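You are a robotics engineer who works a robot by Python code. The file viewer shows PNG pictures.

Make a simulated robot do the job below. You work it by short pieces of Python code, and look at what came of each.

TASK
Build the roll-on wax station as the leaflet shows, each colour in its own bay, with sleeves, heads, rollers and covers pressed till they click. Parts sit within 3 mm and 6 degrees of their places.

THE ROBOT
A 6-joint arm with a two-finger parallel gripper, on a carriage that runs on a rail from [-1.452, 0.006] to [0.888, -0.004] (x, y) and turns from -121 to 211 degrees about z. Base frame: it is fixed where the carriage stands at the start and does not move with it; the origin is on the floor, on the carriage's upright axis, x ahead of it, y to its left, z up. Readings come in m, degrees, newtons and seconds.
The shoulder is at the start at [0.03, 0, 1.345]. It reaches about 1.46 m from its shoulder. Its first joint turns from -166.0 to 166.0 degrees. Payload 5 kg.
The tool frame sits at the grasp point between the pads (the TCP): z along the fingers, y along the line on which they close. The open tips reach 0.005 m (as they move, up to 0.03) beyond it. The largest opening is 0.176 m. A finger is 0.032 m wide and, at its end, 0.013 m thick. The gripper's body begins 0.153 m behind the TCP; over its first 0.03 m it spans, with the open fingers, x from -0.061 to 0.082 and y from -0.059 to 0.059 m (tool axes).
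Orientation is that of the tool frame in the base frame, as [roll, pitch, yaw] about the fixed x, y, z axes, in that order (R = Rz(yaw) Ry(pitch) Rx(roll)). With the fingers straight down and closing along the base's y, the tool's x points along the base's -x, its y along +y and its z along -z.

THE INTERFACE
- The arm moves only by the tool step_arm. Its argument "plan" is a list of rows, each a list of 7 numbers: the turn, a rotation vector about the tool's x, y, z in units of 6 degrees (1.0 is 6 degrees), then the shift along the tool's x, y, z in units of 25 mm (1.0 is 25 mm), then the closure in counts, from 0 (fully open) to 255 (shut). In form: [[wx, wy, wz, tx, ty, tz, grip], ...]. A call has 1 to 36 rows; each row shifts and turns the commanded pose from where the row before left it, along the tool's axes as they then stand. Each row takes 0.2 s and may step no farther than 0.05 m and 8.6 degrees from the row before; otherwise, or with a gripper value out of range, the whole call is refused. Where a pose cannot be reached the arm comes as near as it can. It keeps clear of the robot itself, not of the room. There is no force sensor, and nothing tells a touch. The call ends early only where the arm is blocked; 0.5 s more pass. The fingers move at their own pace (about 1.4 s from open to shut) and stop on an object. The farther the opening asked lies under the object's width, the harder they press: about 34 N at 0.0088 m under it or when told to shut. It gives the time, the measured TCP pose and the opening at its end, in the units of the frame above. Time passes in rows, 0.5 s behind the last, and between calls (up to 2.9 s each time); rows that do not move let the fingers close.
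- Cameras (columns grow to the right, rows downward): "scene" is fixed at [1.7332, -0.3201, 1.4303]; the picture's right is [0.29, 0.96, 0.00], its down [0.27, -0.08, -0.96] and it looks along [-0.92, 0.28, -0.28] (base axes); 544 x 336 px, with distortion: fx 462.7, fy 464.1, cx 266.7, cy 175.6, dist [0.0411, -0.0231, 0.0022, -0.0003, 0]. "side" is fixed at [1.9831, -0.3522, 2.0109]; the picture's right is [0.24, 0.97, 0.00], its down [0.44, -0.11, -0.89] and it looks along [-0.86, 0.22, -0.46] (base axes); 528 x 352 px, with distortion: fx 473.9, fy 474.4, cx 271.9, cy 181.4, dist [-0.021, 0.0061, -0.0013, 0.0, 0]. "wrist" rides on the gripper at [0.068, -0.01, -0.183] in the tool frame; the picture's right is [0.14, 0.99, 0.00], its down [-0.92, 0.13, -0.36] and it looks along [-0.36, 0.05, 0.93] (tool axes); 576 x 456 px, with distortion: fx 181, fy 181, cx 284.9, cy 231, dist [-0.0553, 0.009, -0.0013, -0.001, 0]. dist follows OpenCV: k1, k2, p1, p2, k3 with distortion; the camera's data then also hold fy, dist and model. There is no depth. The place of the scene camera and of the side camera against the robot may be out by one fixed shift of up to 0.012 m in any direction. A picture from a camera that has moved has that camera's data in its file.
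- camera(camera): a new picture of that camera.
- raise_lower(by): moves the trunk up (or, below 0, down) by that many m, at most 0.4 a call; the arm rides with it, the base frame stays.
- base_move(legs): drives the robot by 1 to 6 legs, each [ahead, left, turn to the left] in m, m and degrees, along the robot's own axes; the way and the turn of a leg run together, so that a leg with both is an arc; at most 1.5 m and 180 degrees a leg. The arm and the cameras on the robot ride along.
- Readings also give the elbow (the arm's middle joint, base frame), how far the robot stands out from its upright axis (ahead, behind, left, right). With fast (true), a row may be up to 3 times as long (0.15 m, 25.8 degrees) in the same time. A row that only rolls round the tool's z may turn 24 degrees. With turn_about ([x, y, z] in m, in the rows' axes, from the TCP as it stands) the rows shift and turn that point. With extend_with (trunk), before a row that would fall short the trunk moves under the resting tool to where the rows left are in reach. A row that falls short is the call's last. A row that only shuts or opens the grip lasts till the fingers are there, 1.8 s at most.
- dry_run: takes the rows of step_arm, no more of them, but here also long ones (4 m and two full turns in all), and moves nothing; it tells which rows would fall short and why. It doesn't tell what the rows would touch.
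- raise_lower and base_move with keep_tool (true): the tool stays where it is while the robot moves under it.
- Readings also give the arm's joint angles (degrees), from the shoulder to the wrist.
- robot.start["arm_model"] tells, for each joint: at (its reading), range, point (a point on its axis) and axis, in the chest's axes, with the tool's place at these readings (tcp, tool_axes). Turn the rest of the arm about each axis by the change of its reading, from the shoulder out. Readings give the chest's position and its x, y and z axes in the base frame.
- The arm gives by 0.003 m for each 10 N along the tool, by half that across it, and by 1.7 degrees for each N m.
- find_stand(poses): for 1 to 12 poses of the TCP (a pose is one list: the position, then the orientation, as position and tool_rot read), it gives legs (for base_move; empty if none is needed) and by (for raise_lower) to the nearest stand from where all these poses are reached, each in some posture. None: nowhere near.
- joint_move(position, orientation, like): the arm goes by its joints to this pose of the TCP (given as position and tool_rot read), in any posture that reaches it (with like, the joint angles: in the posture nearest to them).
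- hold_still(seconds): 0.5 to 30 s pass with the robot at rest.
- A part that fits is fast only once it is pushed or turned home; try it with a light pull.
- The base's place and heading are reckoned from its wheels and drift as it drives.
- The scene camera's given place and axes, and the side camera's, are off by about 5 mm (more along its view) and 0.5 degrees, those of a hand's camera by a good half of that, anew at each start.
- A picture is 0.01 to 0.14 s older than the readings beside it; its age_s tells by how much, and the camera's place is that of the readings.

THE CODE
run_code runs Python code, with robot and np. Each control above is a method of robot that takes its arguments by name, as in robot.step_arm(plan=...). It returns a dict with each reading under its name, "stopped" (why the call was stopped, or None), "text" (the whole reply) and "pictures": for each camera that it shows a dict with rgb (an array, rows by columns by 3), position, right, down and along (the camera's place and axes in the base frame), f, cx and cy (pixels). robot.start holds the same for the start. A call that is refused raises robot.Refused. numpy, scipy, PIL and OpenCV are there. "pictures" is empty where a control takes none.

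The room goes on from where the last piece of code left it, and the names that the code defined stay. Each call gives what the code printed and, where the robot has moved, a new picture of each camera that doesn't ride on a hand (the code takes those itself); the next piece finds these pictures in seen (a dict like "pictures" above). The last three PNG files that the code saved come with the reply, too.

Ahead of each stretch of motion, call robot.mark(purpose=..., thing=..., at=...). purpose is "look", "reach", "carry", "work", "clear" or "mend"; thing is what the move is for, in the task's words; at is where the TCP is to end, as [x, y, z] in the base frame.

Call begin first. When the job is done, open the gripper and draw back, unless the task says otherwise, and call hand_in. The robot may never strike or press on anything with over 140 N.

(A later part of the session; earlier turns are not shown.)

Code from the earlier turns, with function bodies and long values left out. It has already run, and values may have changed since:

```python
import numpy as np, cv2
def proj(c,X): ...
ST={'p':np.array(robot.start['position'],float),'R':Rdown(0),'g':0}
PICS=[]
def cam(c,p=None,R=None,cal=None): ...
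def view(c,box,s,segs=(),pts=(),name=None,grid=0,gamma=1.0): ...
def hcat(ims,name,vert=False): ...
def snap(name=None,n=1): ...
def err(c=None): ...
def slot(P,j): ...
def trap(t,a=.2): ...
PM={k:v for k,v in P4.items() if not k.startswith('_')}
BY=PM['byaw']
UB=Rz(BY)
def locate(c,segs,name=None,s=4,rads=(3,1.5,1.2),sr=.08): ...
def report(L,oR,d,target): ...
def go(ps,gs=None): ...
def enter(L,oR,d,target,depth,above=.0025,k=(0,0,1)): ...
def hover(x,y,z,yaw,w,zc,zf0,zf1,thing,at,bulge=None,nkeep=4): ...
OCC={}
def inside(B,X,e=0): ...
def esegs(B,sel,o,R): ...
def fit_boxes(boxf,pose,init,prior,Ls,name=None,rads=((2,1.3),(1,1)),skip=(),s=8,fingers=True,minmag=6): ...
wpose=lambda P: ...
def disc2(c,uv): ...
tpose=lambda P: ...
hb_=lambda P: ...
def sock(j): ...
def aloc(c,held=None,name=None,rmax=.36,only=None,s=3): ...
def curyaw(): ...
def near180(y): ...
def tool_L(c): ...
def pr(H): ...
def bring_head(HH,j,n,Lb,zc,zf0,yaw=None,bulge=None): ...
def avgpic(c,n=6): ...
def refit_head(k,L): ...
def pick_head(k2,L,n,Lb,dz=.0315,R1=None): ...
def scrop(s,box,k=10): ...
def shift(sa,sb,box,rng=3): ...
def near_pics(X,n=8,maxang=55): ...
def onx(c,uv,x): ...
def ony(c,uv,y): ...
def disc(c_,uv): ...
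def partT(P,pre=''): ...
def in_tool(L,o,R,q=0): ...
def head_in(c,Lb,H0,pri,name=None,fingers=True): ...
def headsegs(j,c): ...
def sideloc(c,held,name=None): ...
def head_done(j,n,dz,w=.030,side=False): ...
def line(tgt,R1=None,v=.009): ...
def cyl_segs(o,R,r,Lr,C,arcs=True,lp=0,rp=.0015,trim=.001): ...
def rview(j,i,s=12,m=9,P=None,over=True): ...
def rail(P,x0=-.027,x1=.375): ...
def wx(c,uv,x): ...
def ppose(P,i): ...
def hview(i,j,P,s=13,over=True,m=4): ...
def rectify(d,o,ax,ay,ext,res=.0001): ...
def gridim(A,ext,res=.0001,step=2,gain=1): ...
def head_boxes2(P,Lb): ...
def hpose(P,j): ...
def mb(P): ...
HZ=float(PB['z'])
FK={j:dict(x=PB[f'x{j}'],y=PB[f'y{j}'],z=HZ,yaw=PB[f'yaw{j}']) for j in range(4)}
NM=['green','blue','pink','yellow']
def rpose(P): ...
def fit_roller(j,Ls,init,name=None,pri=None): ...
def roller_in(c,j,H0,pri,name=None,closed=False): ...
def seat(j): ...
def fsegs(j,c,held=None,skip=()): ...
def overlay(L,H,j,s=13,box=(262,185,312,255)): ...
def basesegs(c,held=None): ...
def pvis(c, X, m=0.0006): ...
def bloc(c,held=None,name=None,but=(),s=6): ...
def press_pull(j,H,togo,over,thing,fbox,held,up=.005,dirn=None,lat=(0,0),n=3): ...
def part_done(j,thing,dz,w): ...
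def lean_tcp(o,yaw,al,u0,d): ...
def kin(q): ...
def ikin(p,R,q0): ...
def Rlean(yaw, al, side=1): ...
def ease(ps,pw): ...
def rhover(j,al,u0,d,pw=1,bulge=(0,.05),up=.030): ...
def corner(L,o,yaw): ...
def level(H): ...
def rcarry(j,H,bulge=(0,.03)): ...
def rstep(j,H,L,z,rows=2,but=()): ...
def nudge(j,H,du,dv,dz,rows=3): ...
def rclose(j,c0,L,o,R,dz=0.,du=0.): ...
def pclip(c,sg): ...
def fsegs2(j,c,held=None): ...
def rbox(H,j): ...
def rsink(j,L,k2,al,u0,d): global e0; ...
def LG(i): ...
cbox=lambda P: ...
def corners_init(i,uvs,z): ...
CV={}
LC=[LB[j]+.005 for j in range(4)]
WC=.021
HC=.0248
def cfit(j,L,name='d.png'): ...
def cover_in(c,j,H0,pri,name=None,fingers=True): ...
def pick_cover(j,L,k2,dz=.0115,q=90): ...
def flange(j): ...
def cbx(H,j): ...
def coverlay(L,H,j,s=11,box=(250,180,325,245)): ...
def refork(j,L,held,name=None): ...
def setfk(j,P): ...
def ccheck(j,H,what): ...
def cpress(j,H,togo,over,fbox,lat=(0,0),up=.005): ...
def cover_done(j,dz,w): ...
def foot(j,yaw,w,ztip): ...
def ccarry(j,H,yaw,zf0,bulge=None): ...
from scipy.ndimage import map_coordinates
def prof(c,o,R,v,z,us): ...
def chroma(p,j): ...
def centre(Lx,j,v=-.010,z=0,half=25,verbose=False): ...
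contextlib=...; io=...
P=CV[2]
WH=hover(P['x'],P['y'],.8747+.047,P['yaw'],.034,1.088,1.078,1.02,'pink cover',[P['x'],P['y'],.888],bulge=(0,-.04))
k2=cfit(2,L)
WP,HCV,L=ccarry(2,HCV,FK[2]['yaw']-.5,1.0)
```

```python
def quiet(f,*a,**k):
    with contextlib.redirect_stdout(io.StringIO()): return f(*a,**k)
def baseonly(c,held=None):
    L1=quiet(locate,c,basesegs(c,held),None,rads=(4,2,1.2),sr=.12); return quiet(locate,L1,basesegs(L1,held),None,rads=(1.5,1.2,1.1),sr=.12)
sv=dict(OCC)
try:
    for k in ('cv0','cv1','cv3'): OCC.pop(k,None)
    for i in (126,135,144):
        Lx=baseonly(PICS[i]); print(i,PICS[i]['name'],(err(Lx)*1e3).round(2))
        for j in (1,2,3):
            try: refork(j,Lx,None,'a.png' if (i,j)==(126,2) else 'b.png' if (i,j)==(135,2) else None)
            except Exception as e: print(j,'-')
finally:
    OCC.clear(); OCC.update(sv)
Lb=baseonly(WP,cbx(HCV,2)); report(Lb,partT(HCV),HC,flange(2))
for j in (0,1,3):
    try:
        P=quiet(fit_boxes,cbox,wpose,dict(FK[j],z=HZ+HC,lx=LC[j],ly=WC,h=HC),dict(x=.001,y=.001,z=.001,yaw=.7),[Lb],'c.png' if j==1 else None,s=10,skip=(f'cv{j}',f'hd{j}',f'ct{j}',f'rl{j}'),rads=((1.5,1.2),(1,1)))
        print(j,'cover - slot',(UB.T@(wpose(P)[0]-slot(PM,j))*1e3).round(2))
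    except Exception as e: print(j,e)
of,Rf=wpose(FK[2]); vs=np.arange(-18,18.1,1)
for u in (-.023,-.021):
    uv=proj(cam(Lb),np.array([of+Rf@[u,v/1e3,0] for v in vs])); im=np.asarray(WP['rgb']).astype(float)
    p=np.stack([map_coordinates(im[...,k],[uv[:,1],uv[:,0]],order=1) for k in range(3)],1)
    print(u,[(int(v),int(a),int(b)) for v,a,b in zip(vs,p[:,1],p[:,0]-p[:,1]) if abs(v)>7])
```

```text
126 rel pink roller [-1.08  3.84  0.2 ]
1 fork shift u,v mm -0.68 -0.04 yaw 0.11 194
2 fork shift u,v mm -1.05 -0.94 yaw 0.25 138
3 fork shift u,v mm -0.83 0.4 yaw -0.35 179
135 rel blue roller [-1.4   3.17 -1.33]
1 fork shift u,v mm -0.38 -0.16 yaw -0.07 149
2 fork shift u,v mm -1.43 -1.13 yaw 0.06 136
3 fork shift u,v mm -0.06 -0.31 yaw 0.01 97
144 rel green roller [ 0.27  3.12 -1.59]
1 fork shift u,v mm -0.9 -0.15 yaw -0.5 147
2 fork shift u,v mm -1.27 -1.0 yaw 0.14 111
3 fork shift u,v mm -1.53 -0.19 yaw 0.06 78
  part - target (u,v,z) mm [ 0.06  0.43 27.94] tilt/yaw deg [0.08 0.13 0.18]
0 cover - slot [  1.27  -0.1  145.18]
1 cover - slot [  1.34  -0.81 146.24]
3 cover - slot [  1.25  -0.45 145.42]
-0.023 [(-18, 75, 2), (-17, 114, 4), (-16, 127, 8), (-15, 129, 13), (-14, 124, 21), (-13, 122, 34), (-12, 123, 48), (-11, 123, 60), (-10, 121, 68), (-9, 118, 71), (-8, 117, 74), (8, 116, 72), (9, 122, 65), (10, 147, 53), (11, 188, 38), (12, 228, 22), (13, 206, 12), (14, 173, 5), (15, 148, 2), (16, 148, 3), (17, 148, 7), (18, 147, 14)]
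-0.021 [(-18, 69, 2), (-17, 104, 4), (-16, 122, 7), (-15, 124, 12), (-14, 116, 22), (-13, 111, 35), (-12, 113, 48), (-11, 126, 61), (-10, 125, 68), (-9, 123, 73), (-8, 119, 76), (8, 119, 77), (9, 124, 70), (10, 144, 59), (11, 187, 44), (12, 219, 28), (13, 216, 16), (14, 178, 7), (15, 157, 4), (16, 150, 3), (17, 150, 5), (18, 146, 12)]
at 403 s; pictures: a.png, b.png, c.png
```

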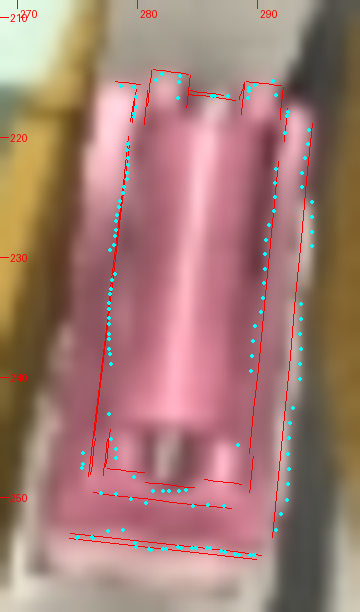

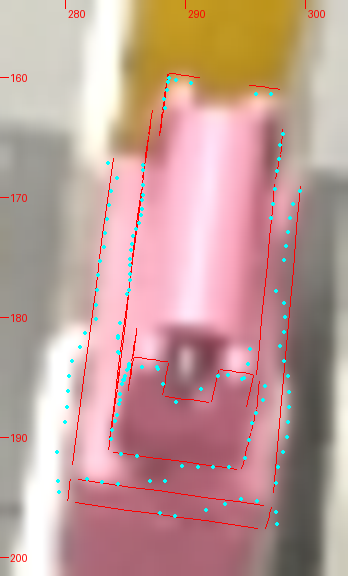

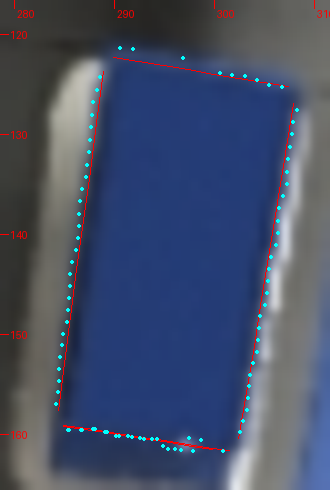

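```python
setfk(2,dict(u=.00045,v=-.001,a=0.))
L=Lb; e0=err(L)[2]
enter(L,partT(HCV),HC,flange(2),-.0145,above=.0225,k=(0,0,0))
c=snap('pink cover entered'); L=baseonly(c,cbx(HCV,2)); report(L,partT(HCV),HC,flange(2)); print('resist',(err(L)[2]-e0)*1e3); coverlay(L,HCV,2)
pr(cover_in(c,2,HCV,dict(x=.0007,z=.0005,ay=.5)))
def covrefs(Lx):
    for j in (0,1,3):
        P=quiet(fit_boxes,cbox,wpose,dict(FK[j],z=HZ+HC,lx=LC[j],ly=WC,h=HC),dict(x=.001,y=.001,z=.001,yaw=.7),[Lx],None,s=10,skip=(f'cv{j}',f'hd{j}',f'ct{j}',f'rl{j}'),rads=((1.5,1.2),(1,1)))
        print(j,'cover - slot',(UB.T@(wpose(P)[0]-slot(PM,j))*1e3).round(2))
covrefs(L)
```

```text
part - target (u,v,z) mm [-0.39  1.43  5.44] tilt/yaw deg [0.08 0.13 0.18]
t 404.0 cmd [0.7419 0.4641 1.0562] err mm [-1.1  3.   1.5] rot err [0.1  0.02 0.86] g 255 w 0.021 stop None
pic 173 pink cover entered p [0.7403 0.467  1.0563] -cmd mm [-1.6  2.8  0.1] rot [-0.16  0.06  0.8 ] w 0.021
  part - target (u,v,z) mm [ 0.41  0.34 14.16] tilt/yaw deg [0.01 0.15 0.14]
resist -0.3426081002266823
n 102 med px 0.29 x=0.0006(0.0002) z=0.0148(0.0004) ay=0.1936(0.3932) ly=0.0209(0.0002)
  in tool {'x': 0.63, 'y': -0.03, 'z': 14.82, 'ax': 0.0, 'ay': 0.19, 'az': 0.0}
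0 cover - slot [  0.87   0.64 144.55]
1 cover - slot [  1.26  -1.13 146.85]
3 cover - slot [  1.13  -0.47 145.21]
at 404 s; pictures: scene, side, c.png
```

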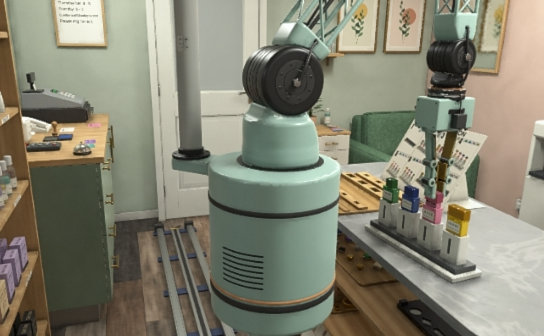

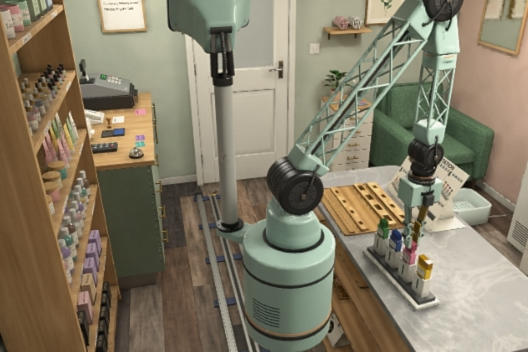

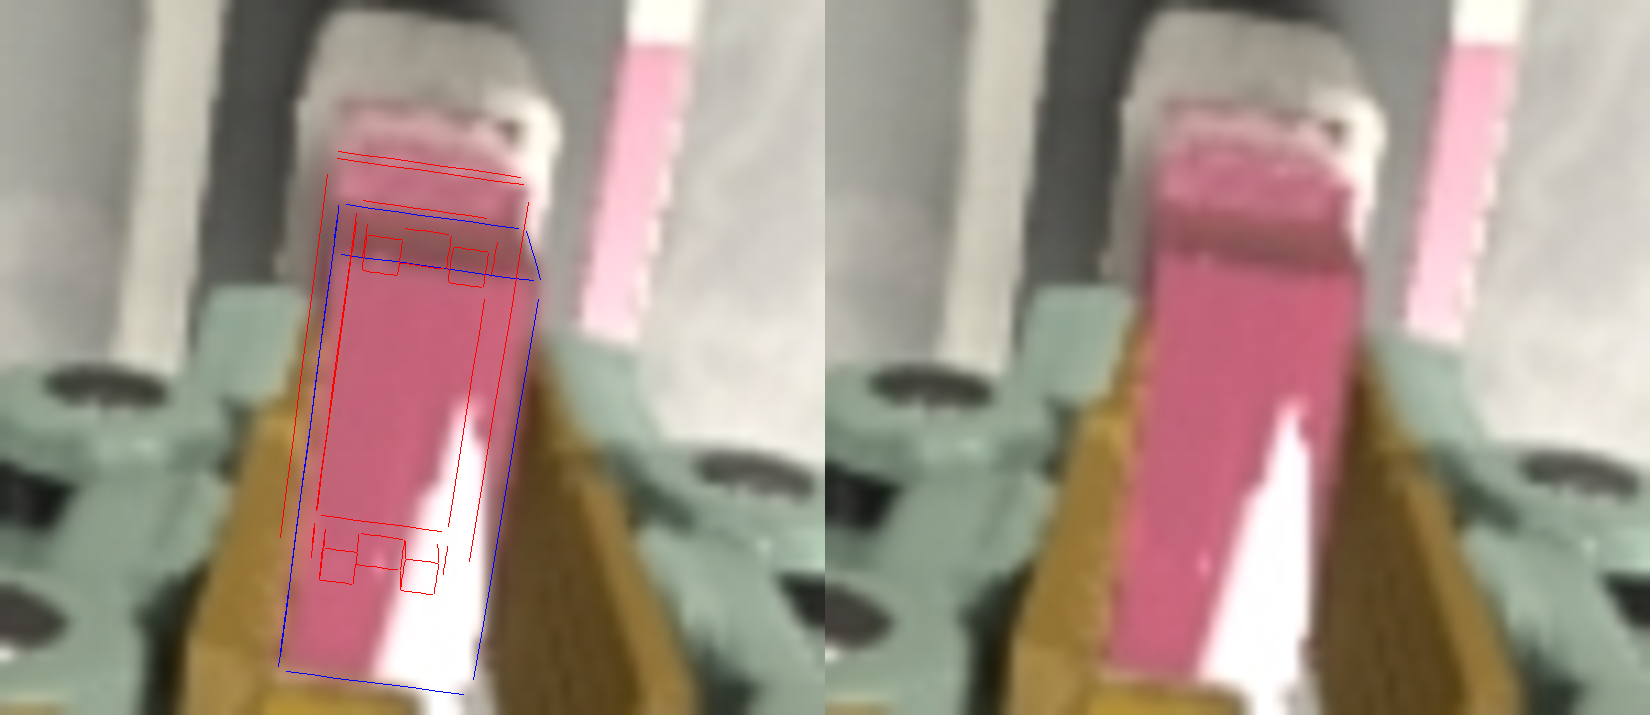

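```python
c,c1,L,L1,seatq=cpress(2,HCV,.0142,.0095,(420,176,438,196),lat=(-.0002,-.0003))
```

```text
t 405.5 cmd [0.7418 0.4638 1.0325] err mm [-0.1  4.9  8.9] rot err [ 0.01 -0.09  0.86] g 255 w 0.021 stop None
pic 174 pink cover pressed p [0.7394 0.4678 1.0407] -cmd mm [-2.3  4.   8.2] rot [-0.08  0.09  0.81] w 0.021
n 213 med px 0.11 x=0.0009(0.0004) y=0.0000(0.0004) z=0.0010(0.0006) a=0.0172(0.1124) b=-0.0241(0.1075) c=-0.1057(0.0651)
  located: true-cmd mm [-1.44  4.02  9.11]
n 214 med px 0.11 x=0.0001(0.0004) y=-0.0001(0.0004) z=0.0003(0.0006) a=0.0037(0.1124) b=-0.0080(0.1075) c=-0.0300(0.0643)
  located: true-cmd mm [-1.36  3.95  9.45]
  part - target (u,v,z) mm [-0.18  0.4  -1.33] tilt/yaw deg [0.04 0.15 0.15]
resist 7.869362946425706
n 81 med px 0.18 x=0.0005(0.0003) z=0.0153(0.0007) ay=0.2588(0.4459) ly=0.0208(0.0002)
  in tool {'x': 0.5, 'y': -0.03, 'z': 15.32, 'ax': 0.0, 'ay': 0.26, 'az': 0.0}
t 406.6 cmd [0.7418 0.4638 1.047 ] err mm [-1.6  4.5  0.6] rot err [ 0.11 -0.08  0.76] g 255 w 0.021 stop None
pic 175 pink cover pulled p [0.7404 0.4682 1.0461] -cmd mm [-1.4  4.4 -0.9] rot [-0.06  0.07  0.81] w 0.021
n 214 med px 0.1 x=0.0004(0.0004) y=0.0002(0.0004) z=0.0009(0.0006) a=0.0354(0.1121) b=0.0049(0.1073) c=-0.1404(0.0649)
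  located: true-cmd mm [-0.93  4.63 -0.03]
n 213 med px 0.11 x=0.0001(0.0004) y=-0.0001(0.0004) z=0.0003(0.0006) a=0.0099(0.1120) b=0.0019(0.1072) c=-0.0417(0.0644)
  located: true-cmd mm [-0.85  4.51  0.28]
  part - target (u,v,z) mm [0.38 0.94 4.  ] tilt/yaw deg [0.09 0.16 0.11]
resist -1.2998036058584628
label [ 0.404  -1.7714  0.9979] finger [ 0.3631 -1.8384  0.9703]
at 407 s; pictures: scene, side, a.png, b.png
```

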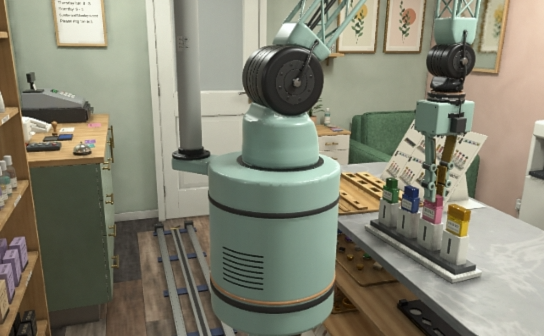

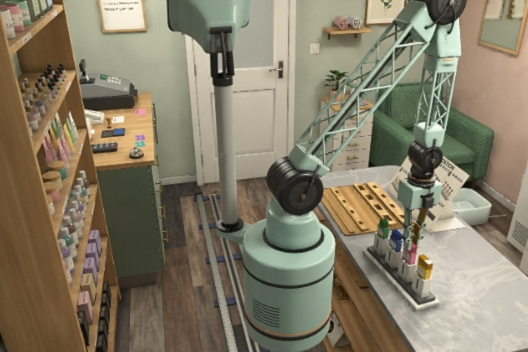

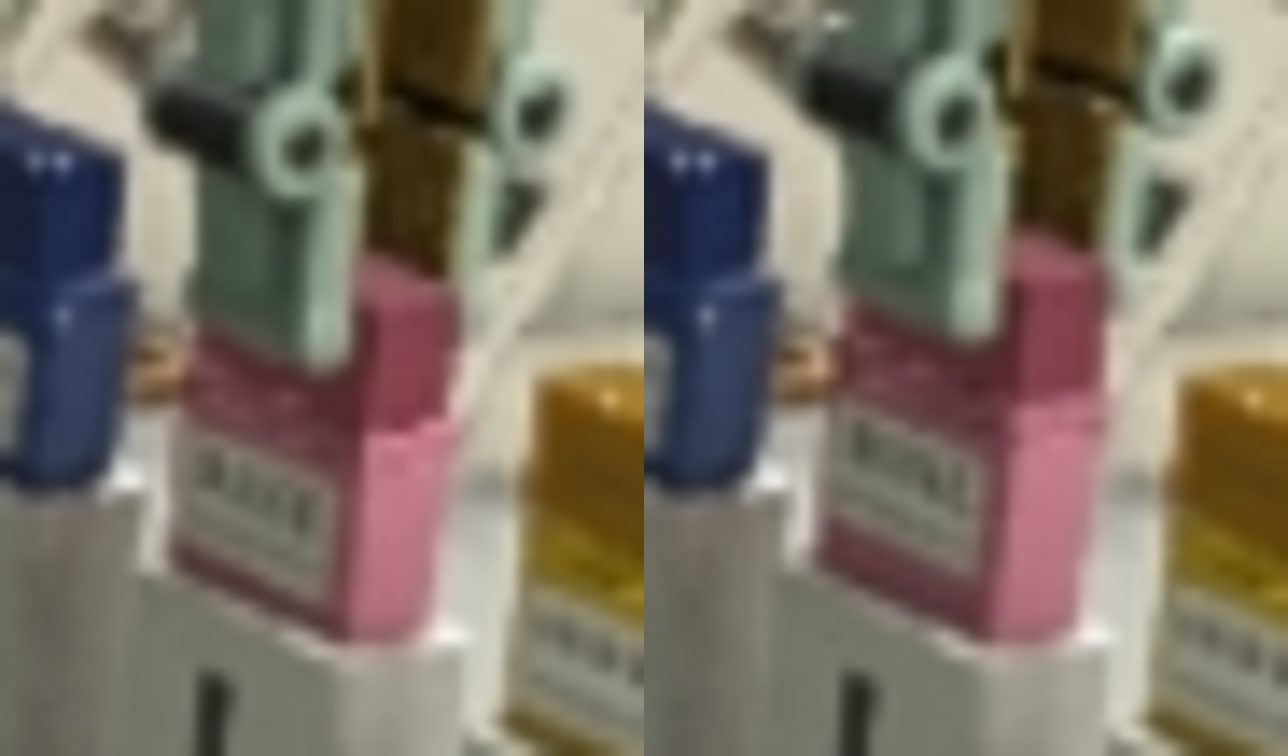

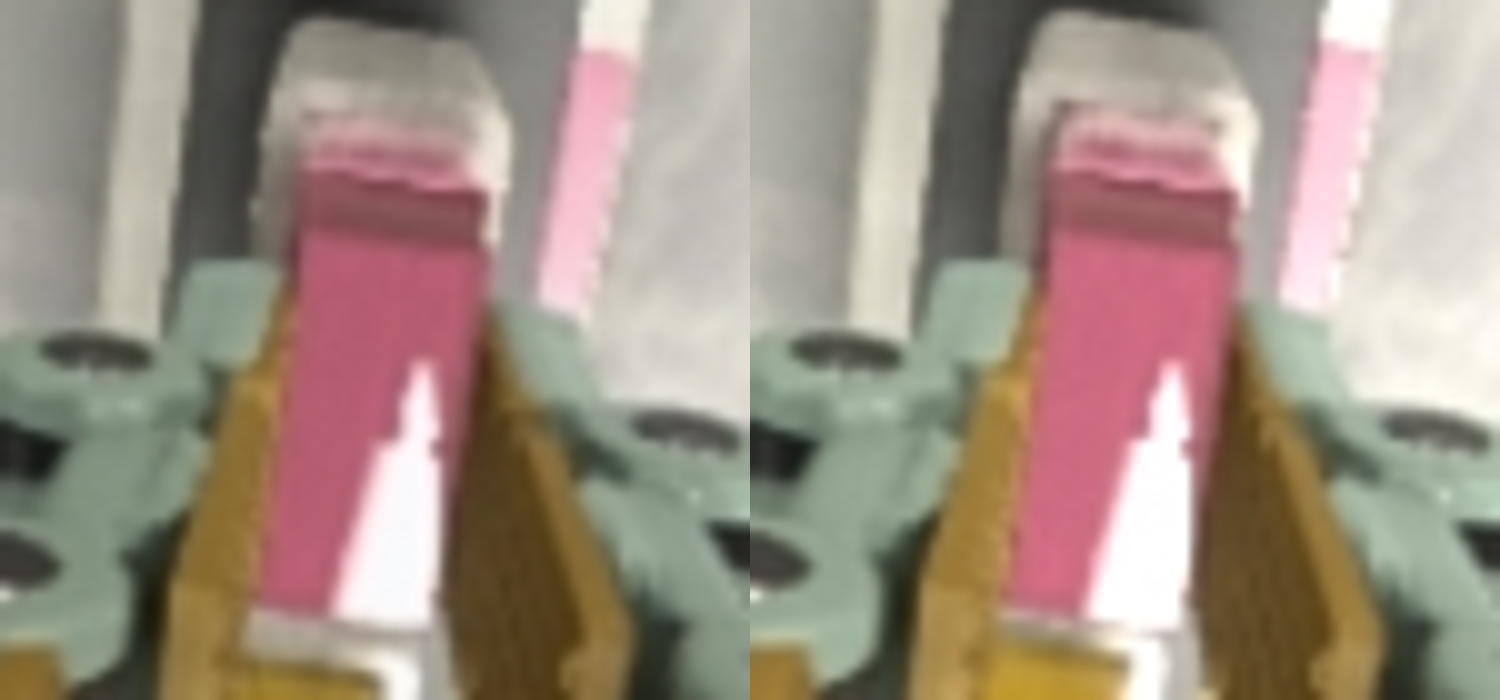

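```python
L=cover_done(2,.0056,.036)
```

```text
t 407.6 cmd [0.7418 0.4638 1.0414] err mm [-1.5  3.   0.8] rot err [ 0.11 -0.08  0.86] g 203.0 w 0.0361 stop None
pic 176 rel pink cover p [0.7406 0.4681 1.0412] -cmd mm [-1.2  4.4 -0.3] rot [-0.   -0.06  0.88] w 0.0361
n 220 med px 0.11 x=-0.0003(0.0004) y=-0.0001(0.0004) z=0.0004(0.0006) a=0.0099(0.1124) b=0.0362(0.1071) c=-0.1724(0.0635)
  located: true-cmd mm [-1.53  4.28  0.12]
n 220 med px 0.1 x=-0.0000(0.0004) y=-0.0001(0.0004) z=0.0001(0.0006) a=0.0015(0.1124) b=0.0106(0.1071) c=-0.0573(0.0630)
  located: true-cmd mm [-1.54  4.15  0.18]
n 114 med px 0.19 x=0.7400(0.0003) y=0.4682(0.0001) z=1.0274(0.0007) yaw=5.8860(0.3087)
  cover - slot (u,v,z) [  0.8092   0.3196 143.6949] -0.27858320387255553
at 408 s; pictures: scene, side, c.png
```

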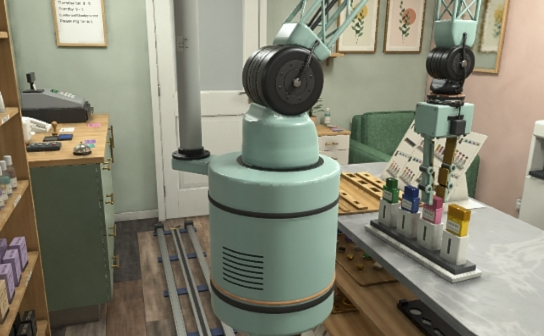

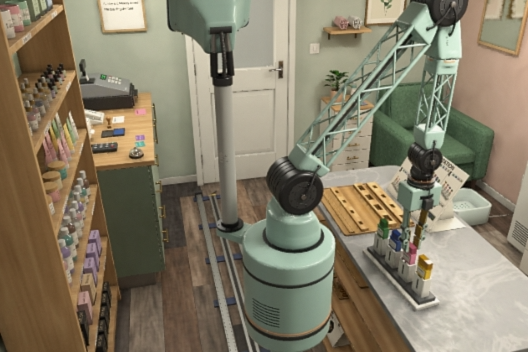

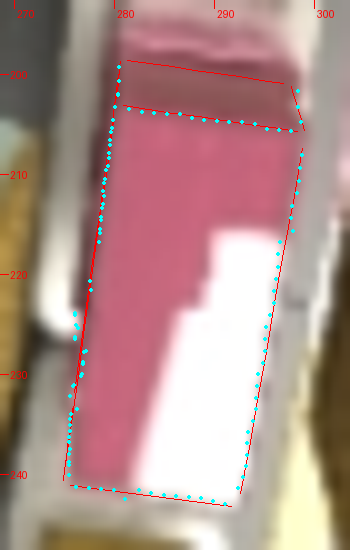

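```python
p0=ST['p'].copy(); Q=ST['R'].copy(); tgt=np.array([.735,.62,1.17]); N=9; ps=[]
for i in range(1,N+1):
    f=float(trap((i-2.6)/(N-2.6),.3)) if i>2.6 else 0.
    p=p0+(tgt-p0)*f; p[2]=p0[2]+(tgt[2]-p0[2])*float(trap(i/N,.25)); ps.append((p,Q))
print(np.array([p for p,_ in ps]).round(3))
robot.mark(purpose='clear',thing='roll-on wax station',at=list(map(float,tgt)))
r=go(ps,[ST['g']]*4+[0]*(N-4))
c=snap('final'); view(c,(60,0,420,456),3,name='a.png')
s=robot.camera(camera='scene')['pictures']['scene']; d=robot.camera(camera='side')['pictures']['side']
scrop(s,(355,110,500,295),6).save('b.png'); scrop(d,(315,130,480,315),6).save('c.png')
```

```text
[[0.742 0.464 1.046]
 [0.742 0.464 1.058]
 [0.742 0.465 1.077]
 [0.741 0.482 1.096]
 [0.74  0.514 1.115]
 [0.738 0.549 1.134]
 [0.737 0.584 1.153]
 [0.735 0.611 1.166]
 [0.735 0.62  1.17 ]]
t 409.9 cmd [0.735 0.62  1.17 ] err mm [-2.6  5.1  1. ] rot err [-0.39 -0.13  0.76] g 0 w 0.1636 stop None
pic 177 final p [0.7303 0.6239 1.1707] -cmd mm [-4.7  3.9  0.7] rot [-0.46 -0.03  0.72] w 0.1636
at 410 s; pictures: scene, side, a.png, b.png, c.png
```

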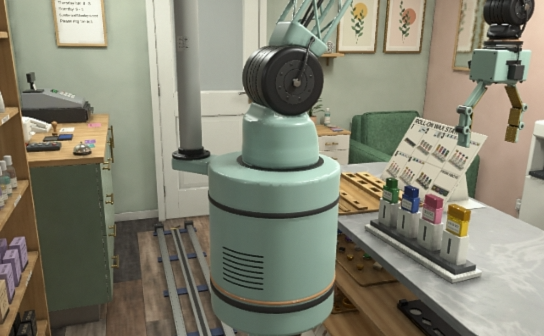

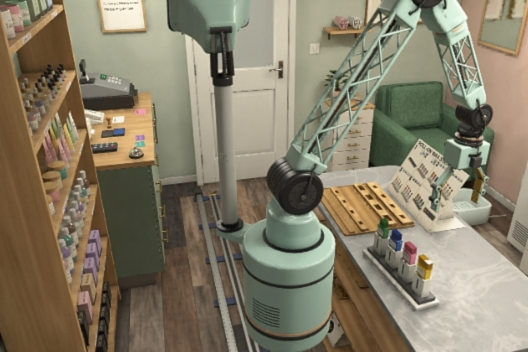

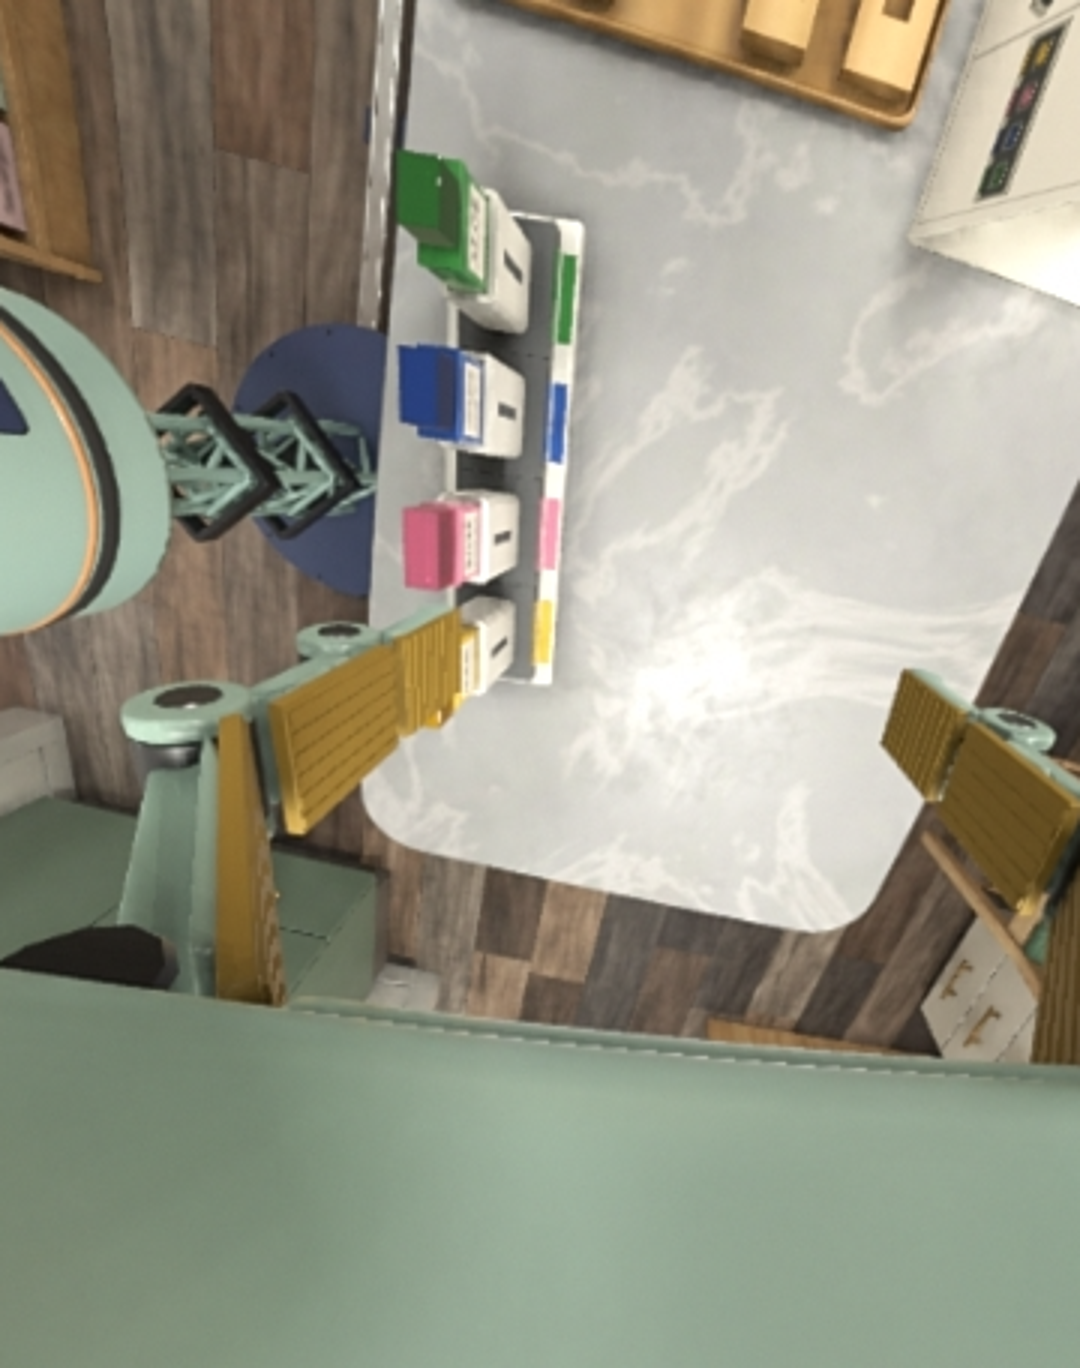

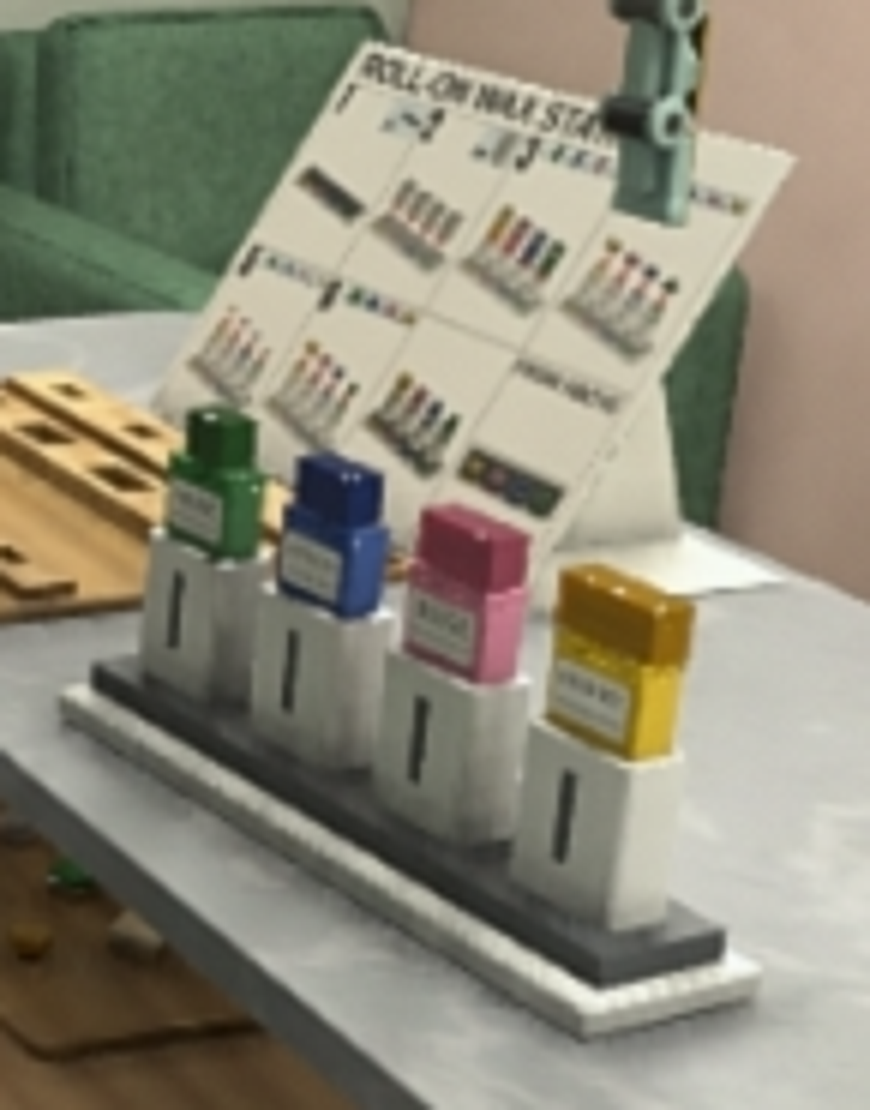

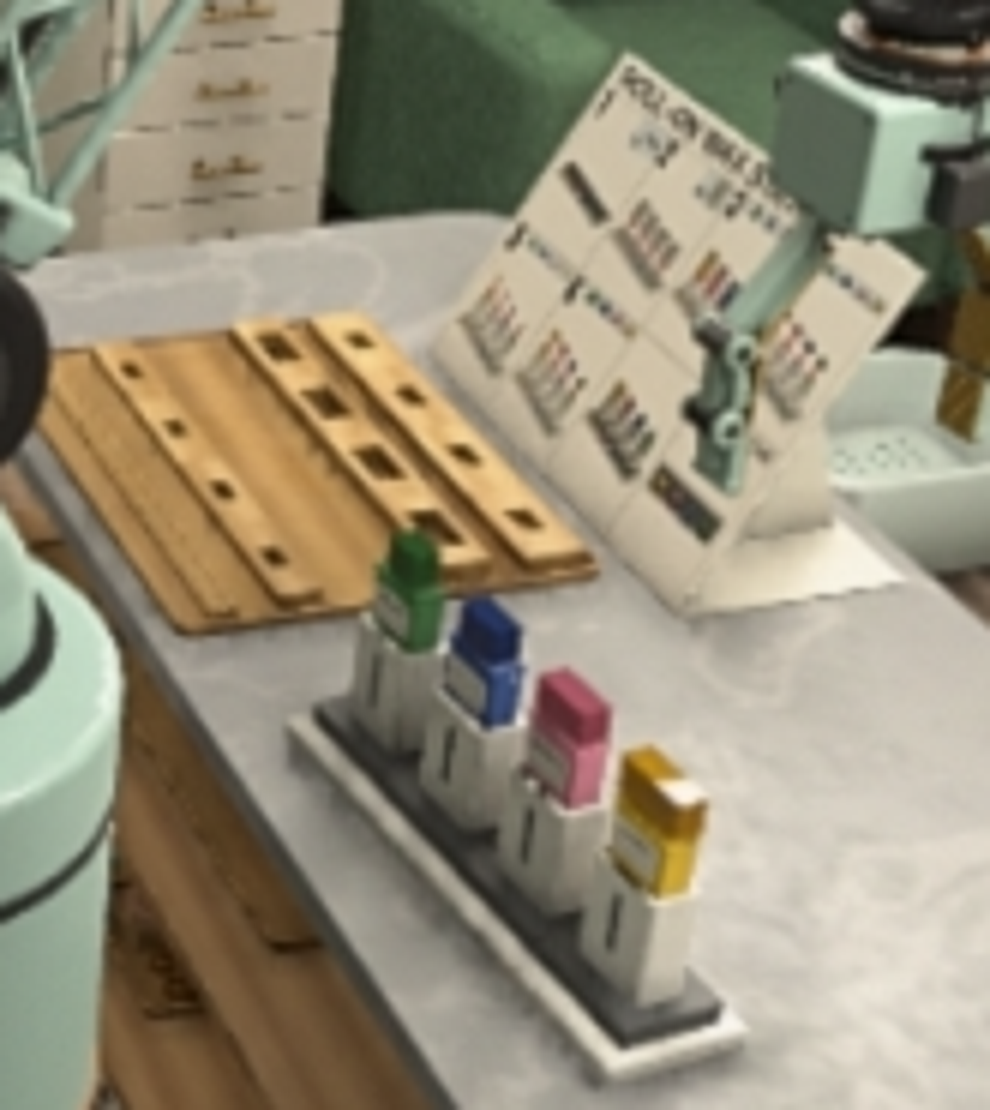

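```python
Lf=baseonly(c); print((err(Lf)*1e3).round(2))
for j in (0,1,2):
    P=quiet(fit_boxes,cbox,wpose,dict(FK[j],z=HZ+HC,lx=LC[j],ly=WC,h=HC),dict(x=.002,y=.002,z=.002,yaw=2),[Lf],None,s=10,skip=(f'cv{j}',f'hd{j}',f'ct{j}',f'rl{j}'),rads=((2,1.5),(1,1)))
    print(NM[j],'cover - slot (u,v,z) mm',(UB.T@(wpose(P)[0]-slot(PM,j))*1e3).round(1),'yaw',round(P['yaw']-BY,1))
s0=robot.start['pictures']['scene']
hcat([scrop(s0,(330,110,500,295),4),scrop(s,(330,110,500,295),4)],'a.png')
```

```text
[-3.4   5.2   2.67]
green cover - slot (u,v,z) mm [  0.5   1.1 145.1] yaw -1.7
blue cover - slot (u,v,z) mm [  0.4   0.7 145.1] yaw 0.2
pink cover - slot (u,v,z) mm [ -0.3   0.9 145.1] yaw 0.1
at 410 s; pictures: a.png
```

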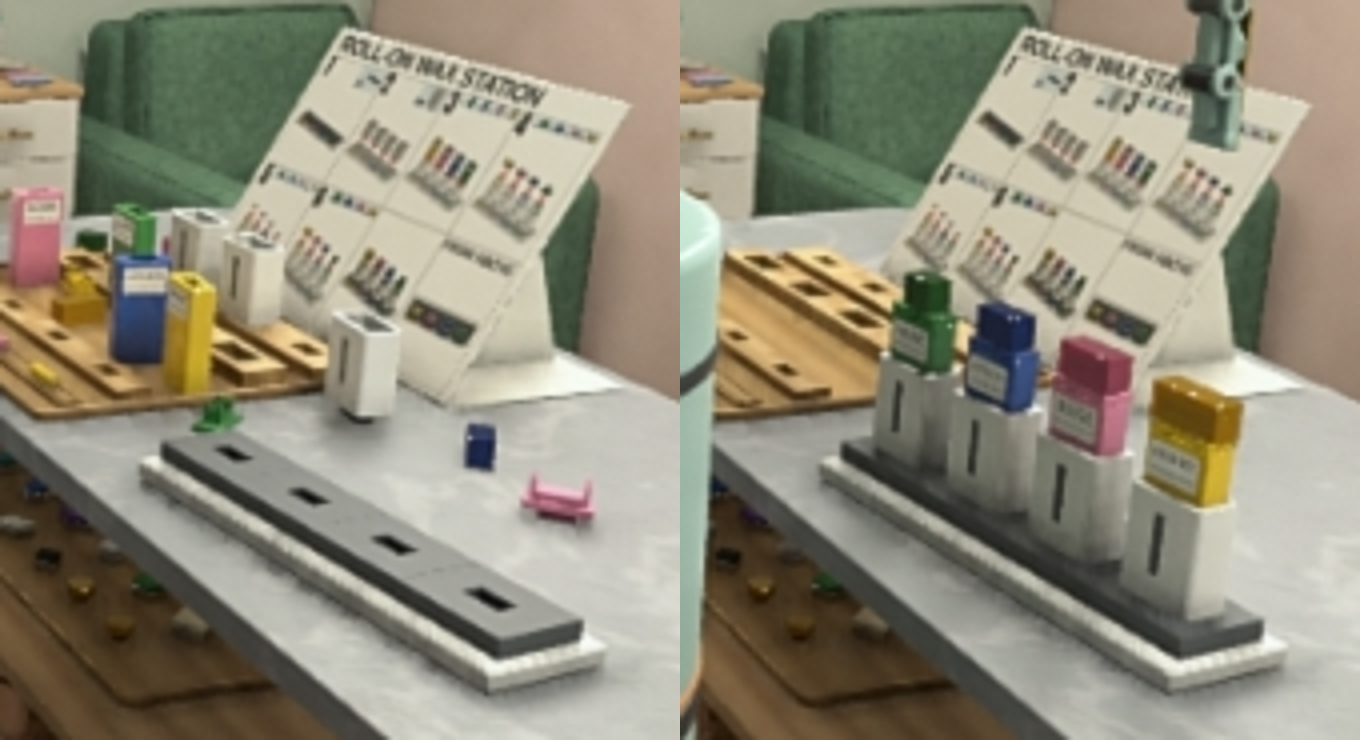

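Request:
hand_in()

```text
Handed in.
```

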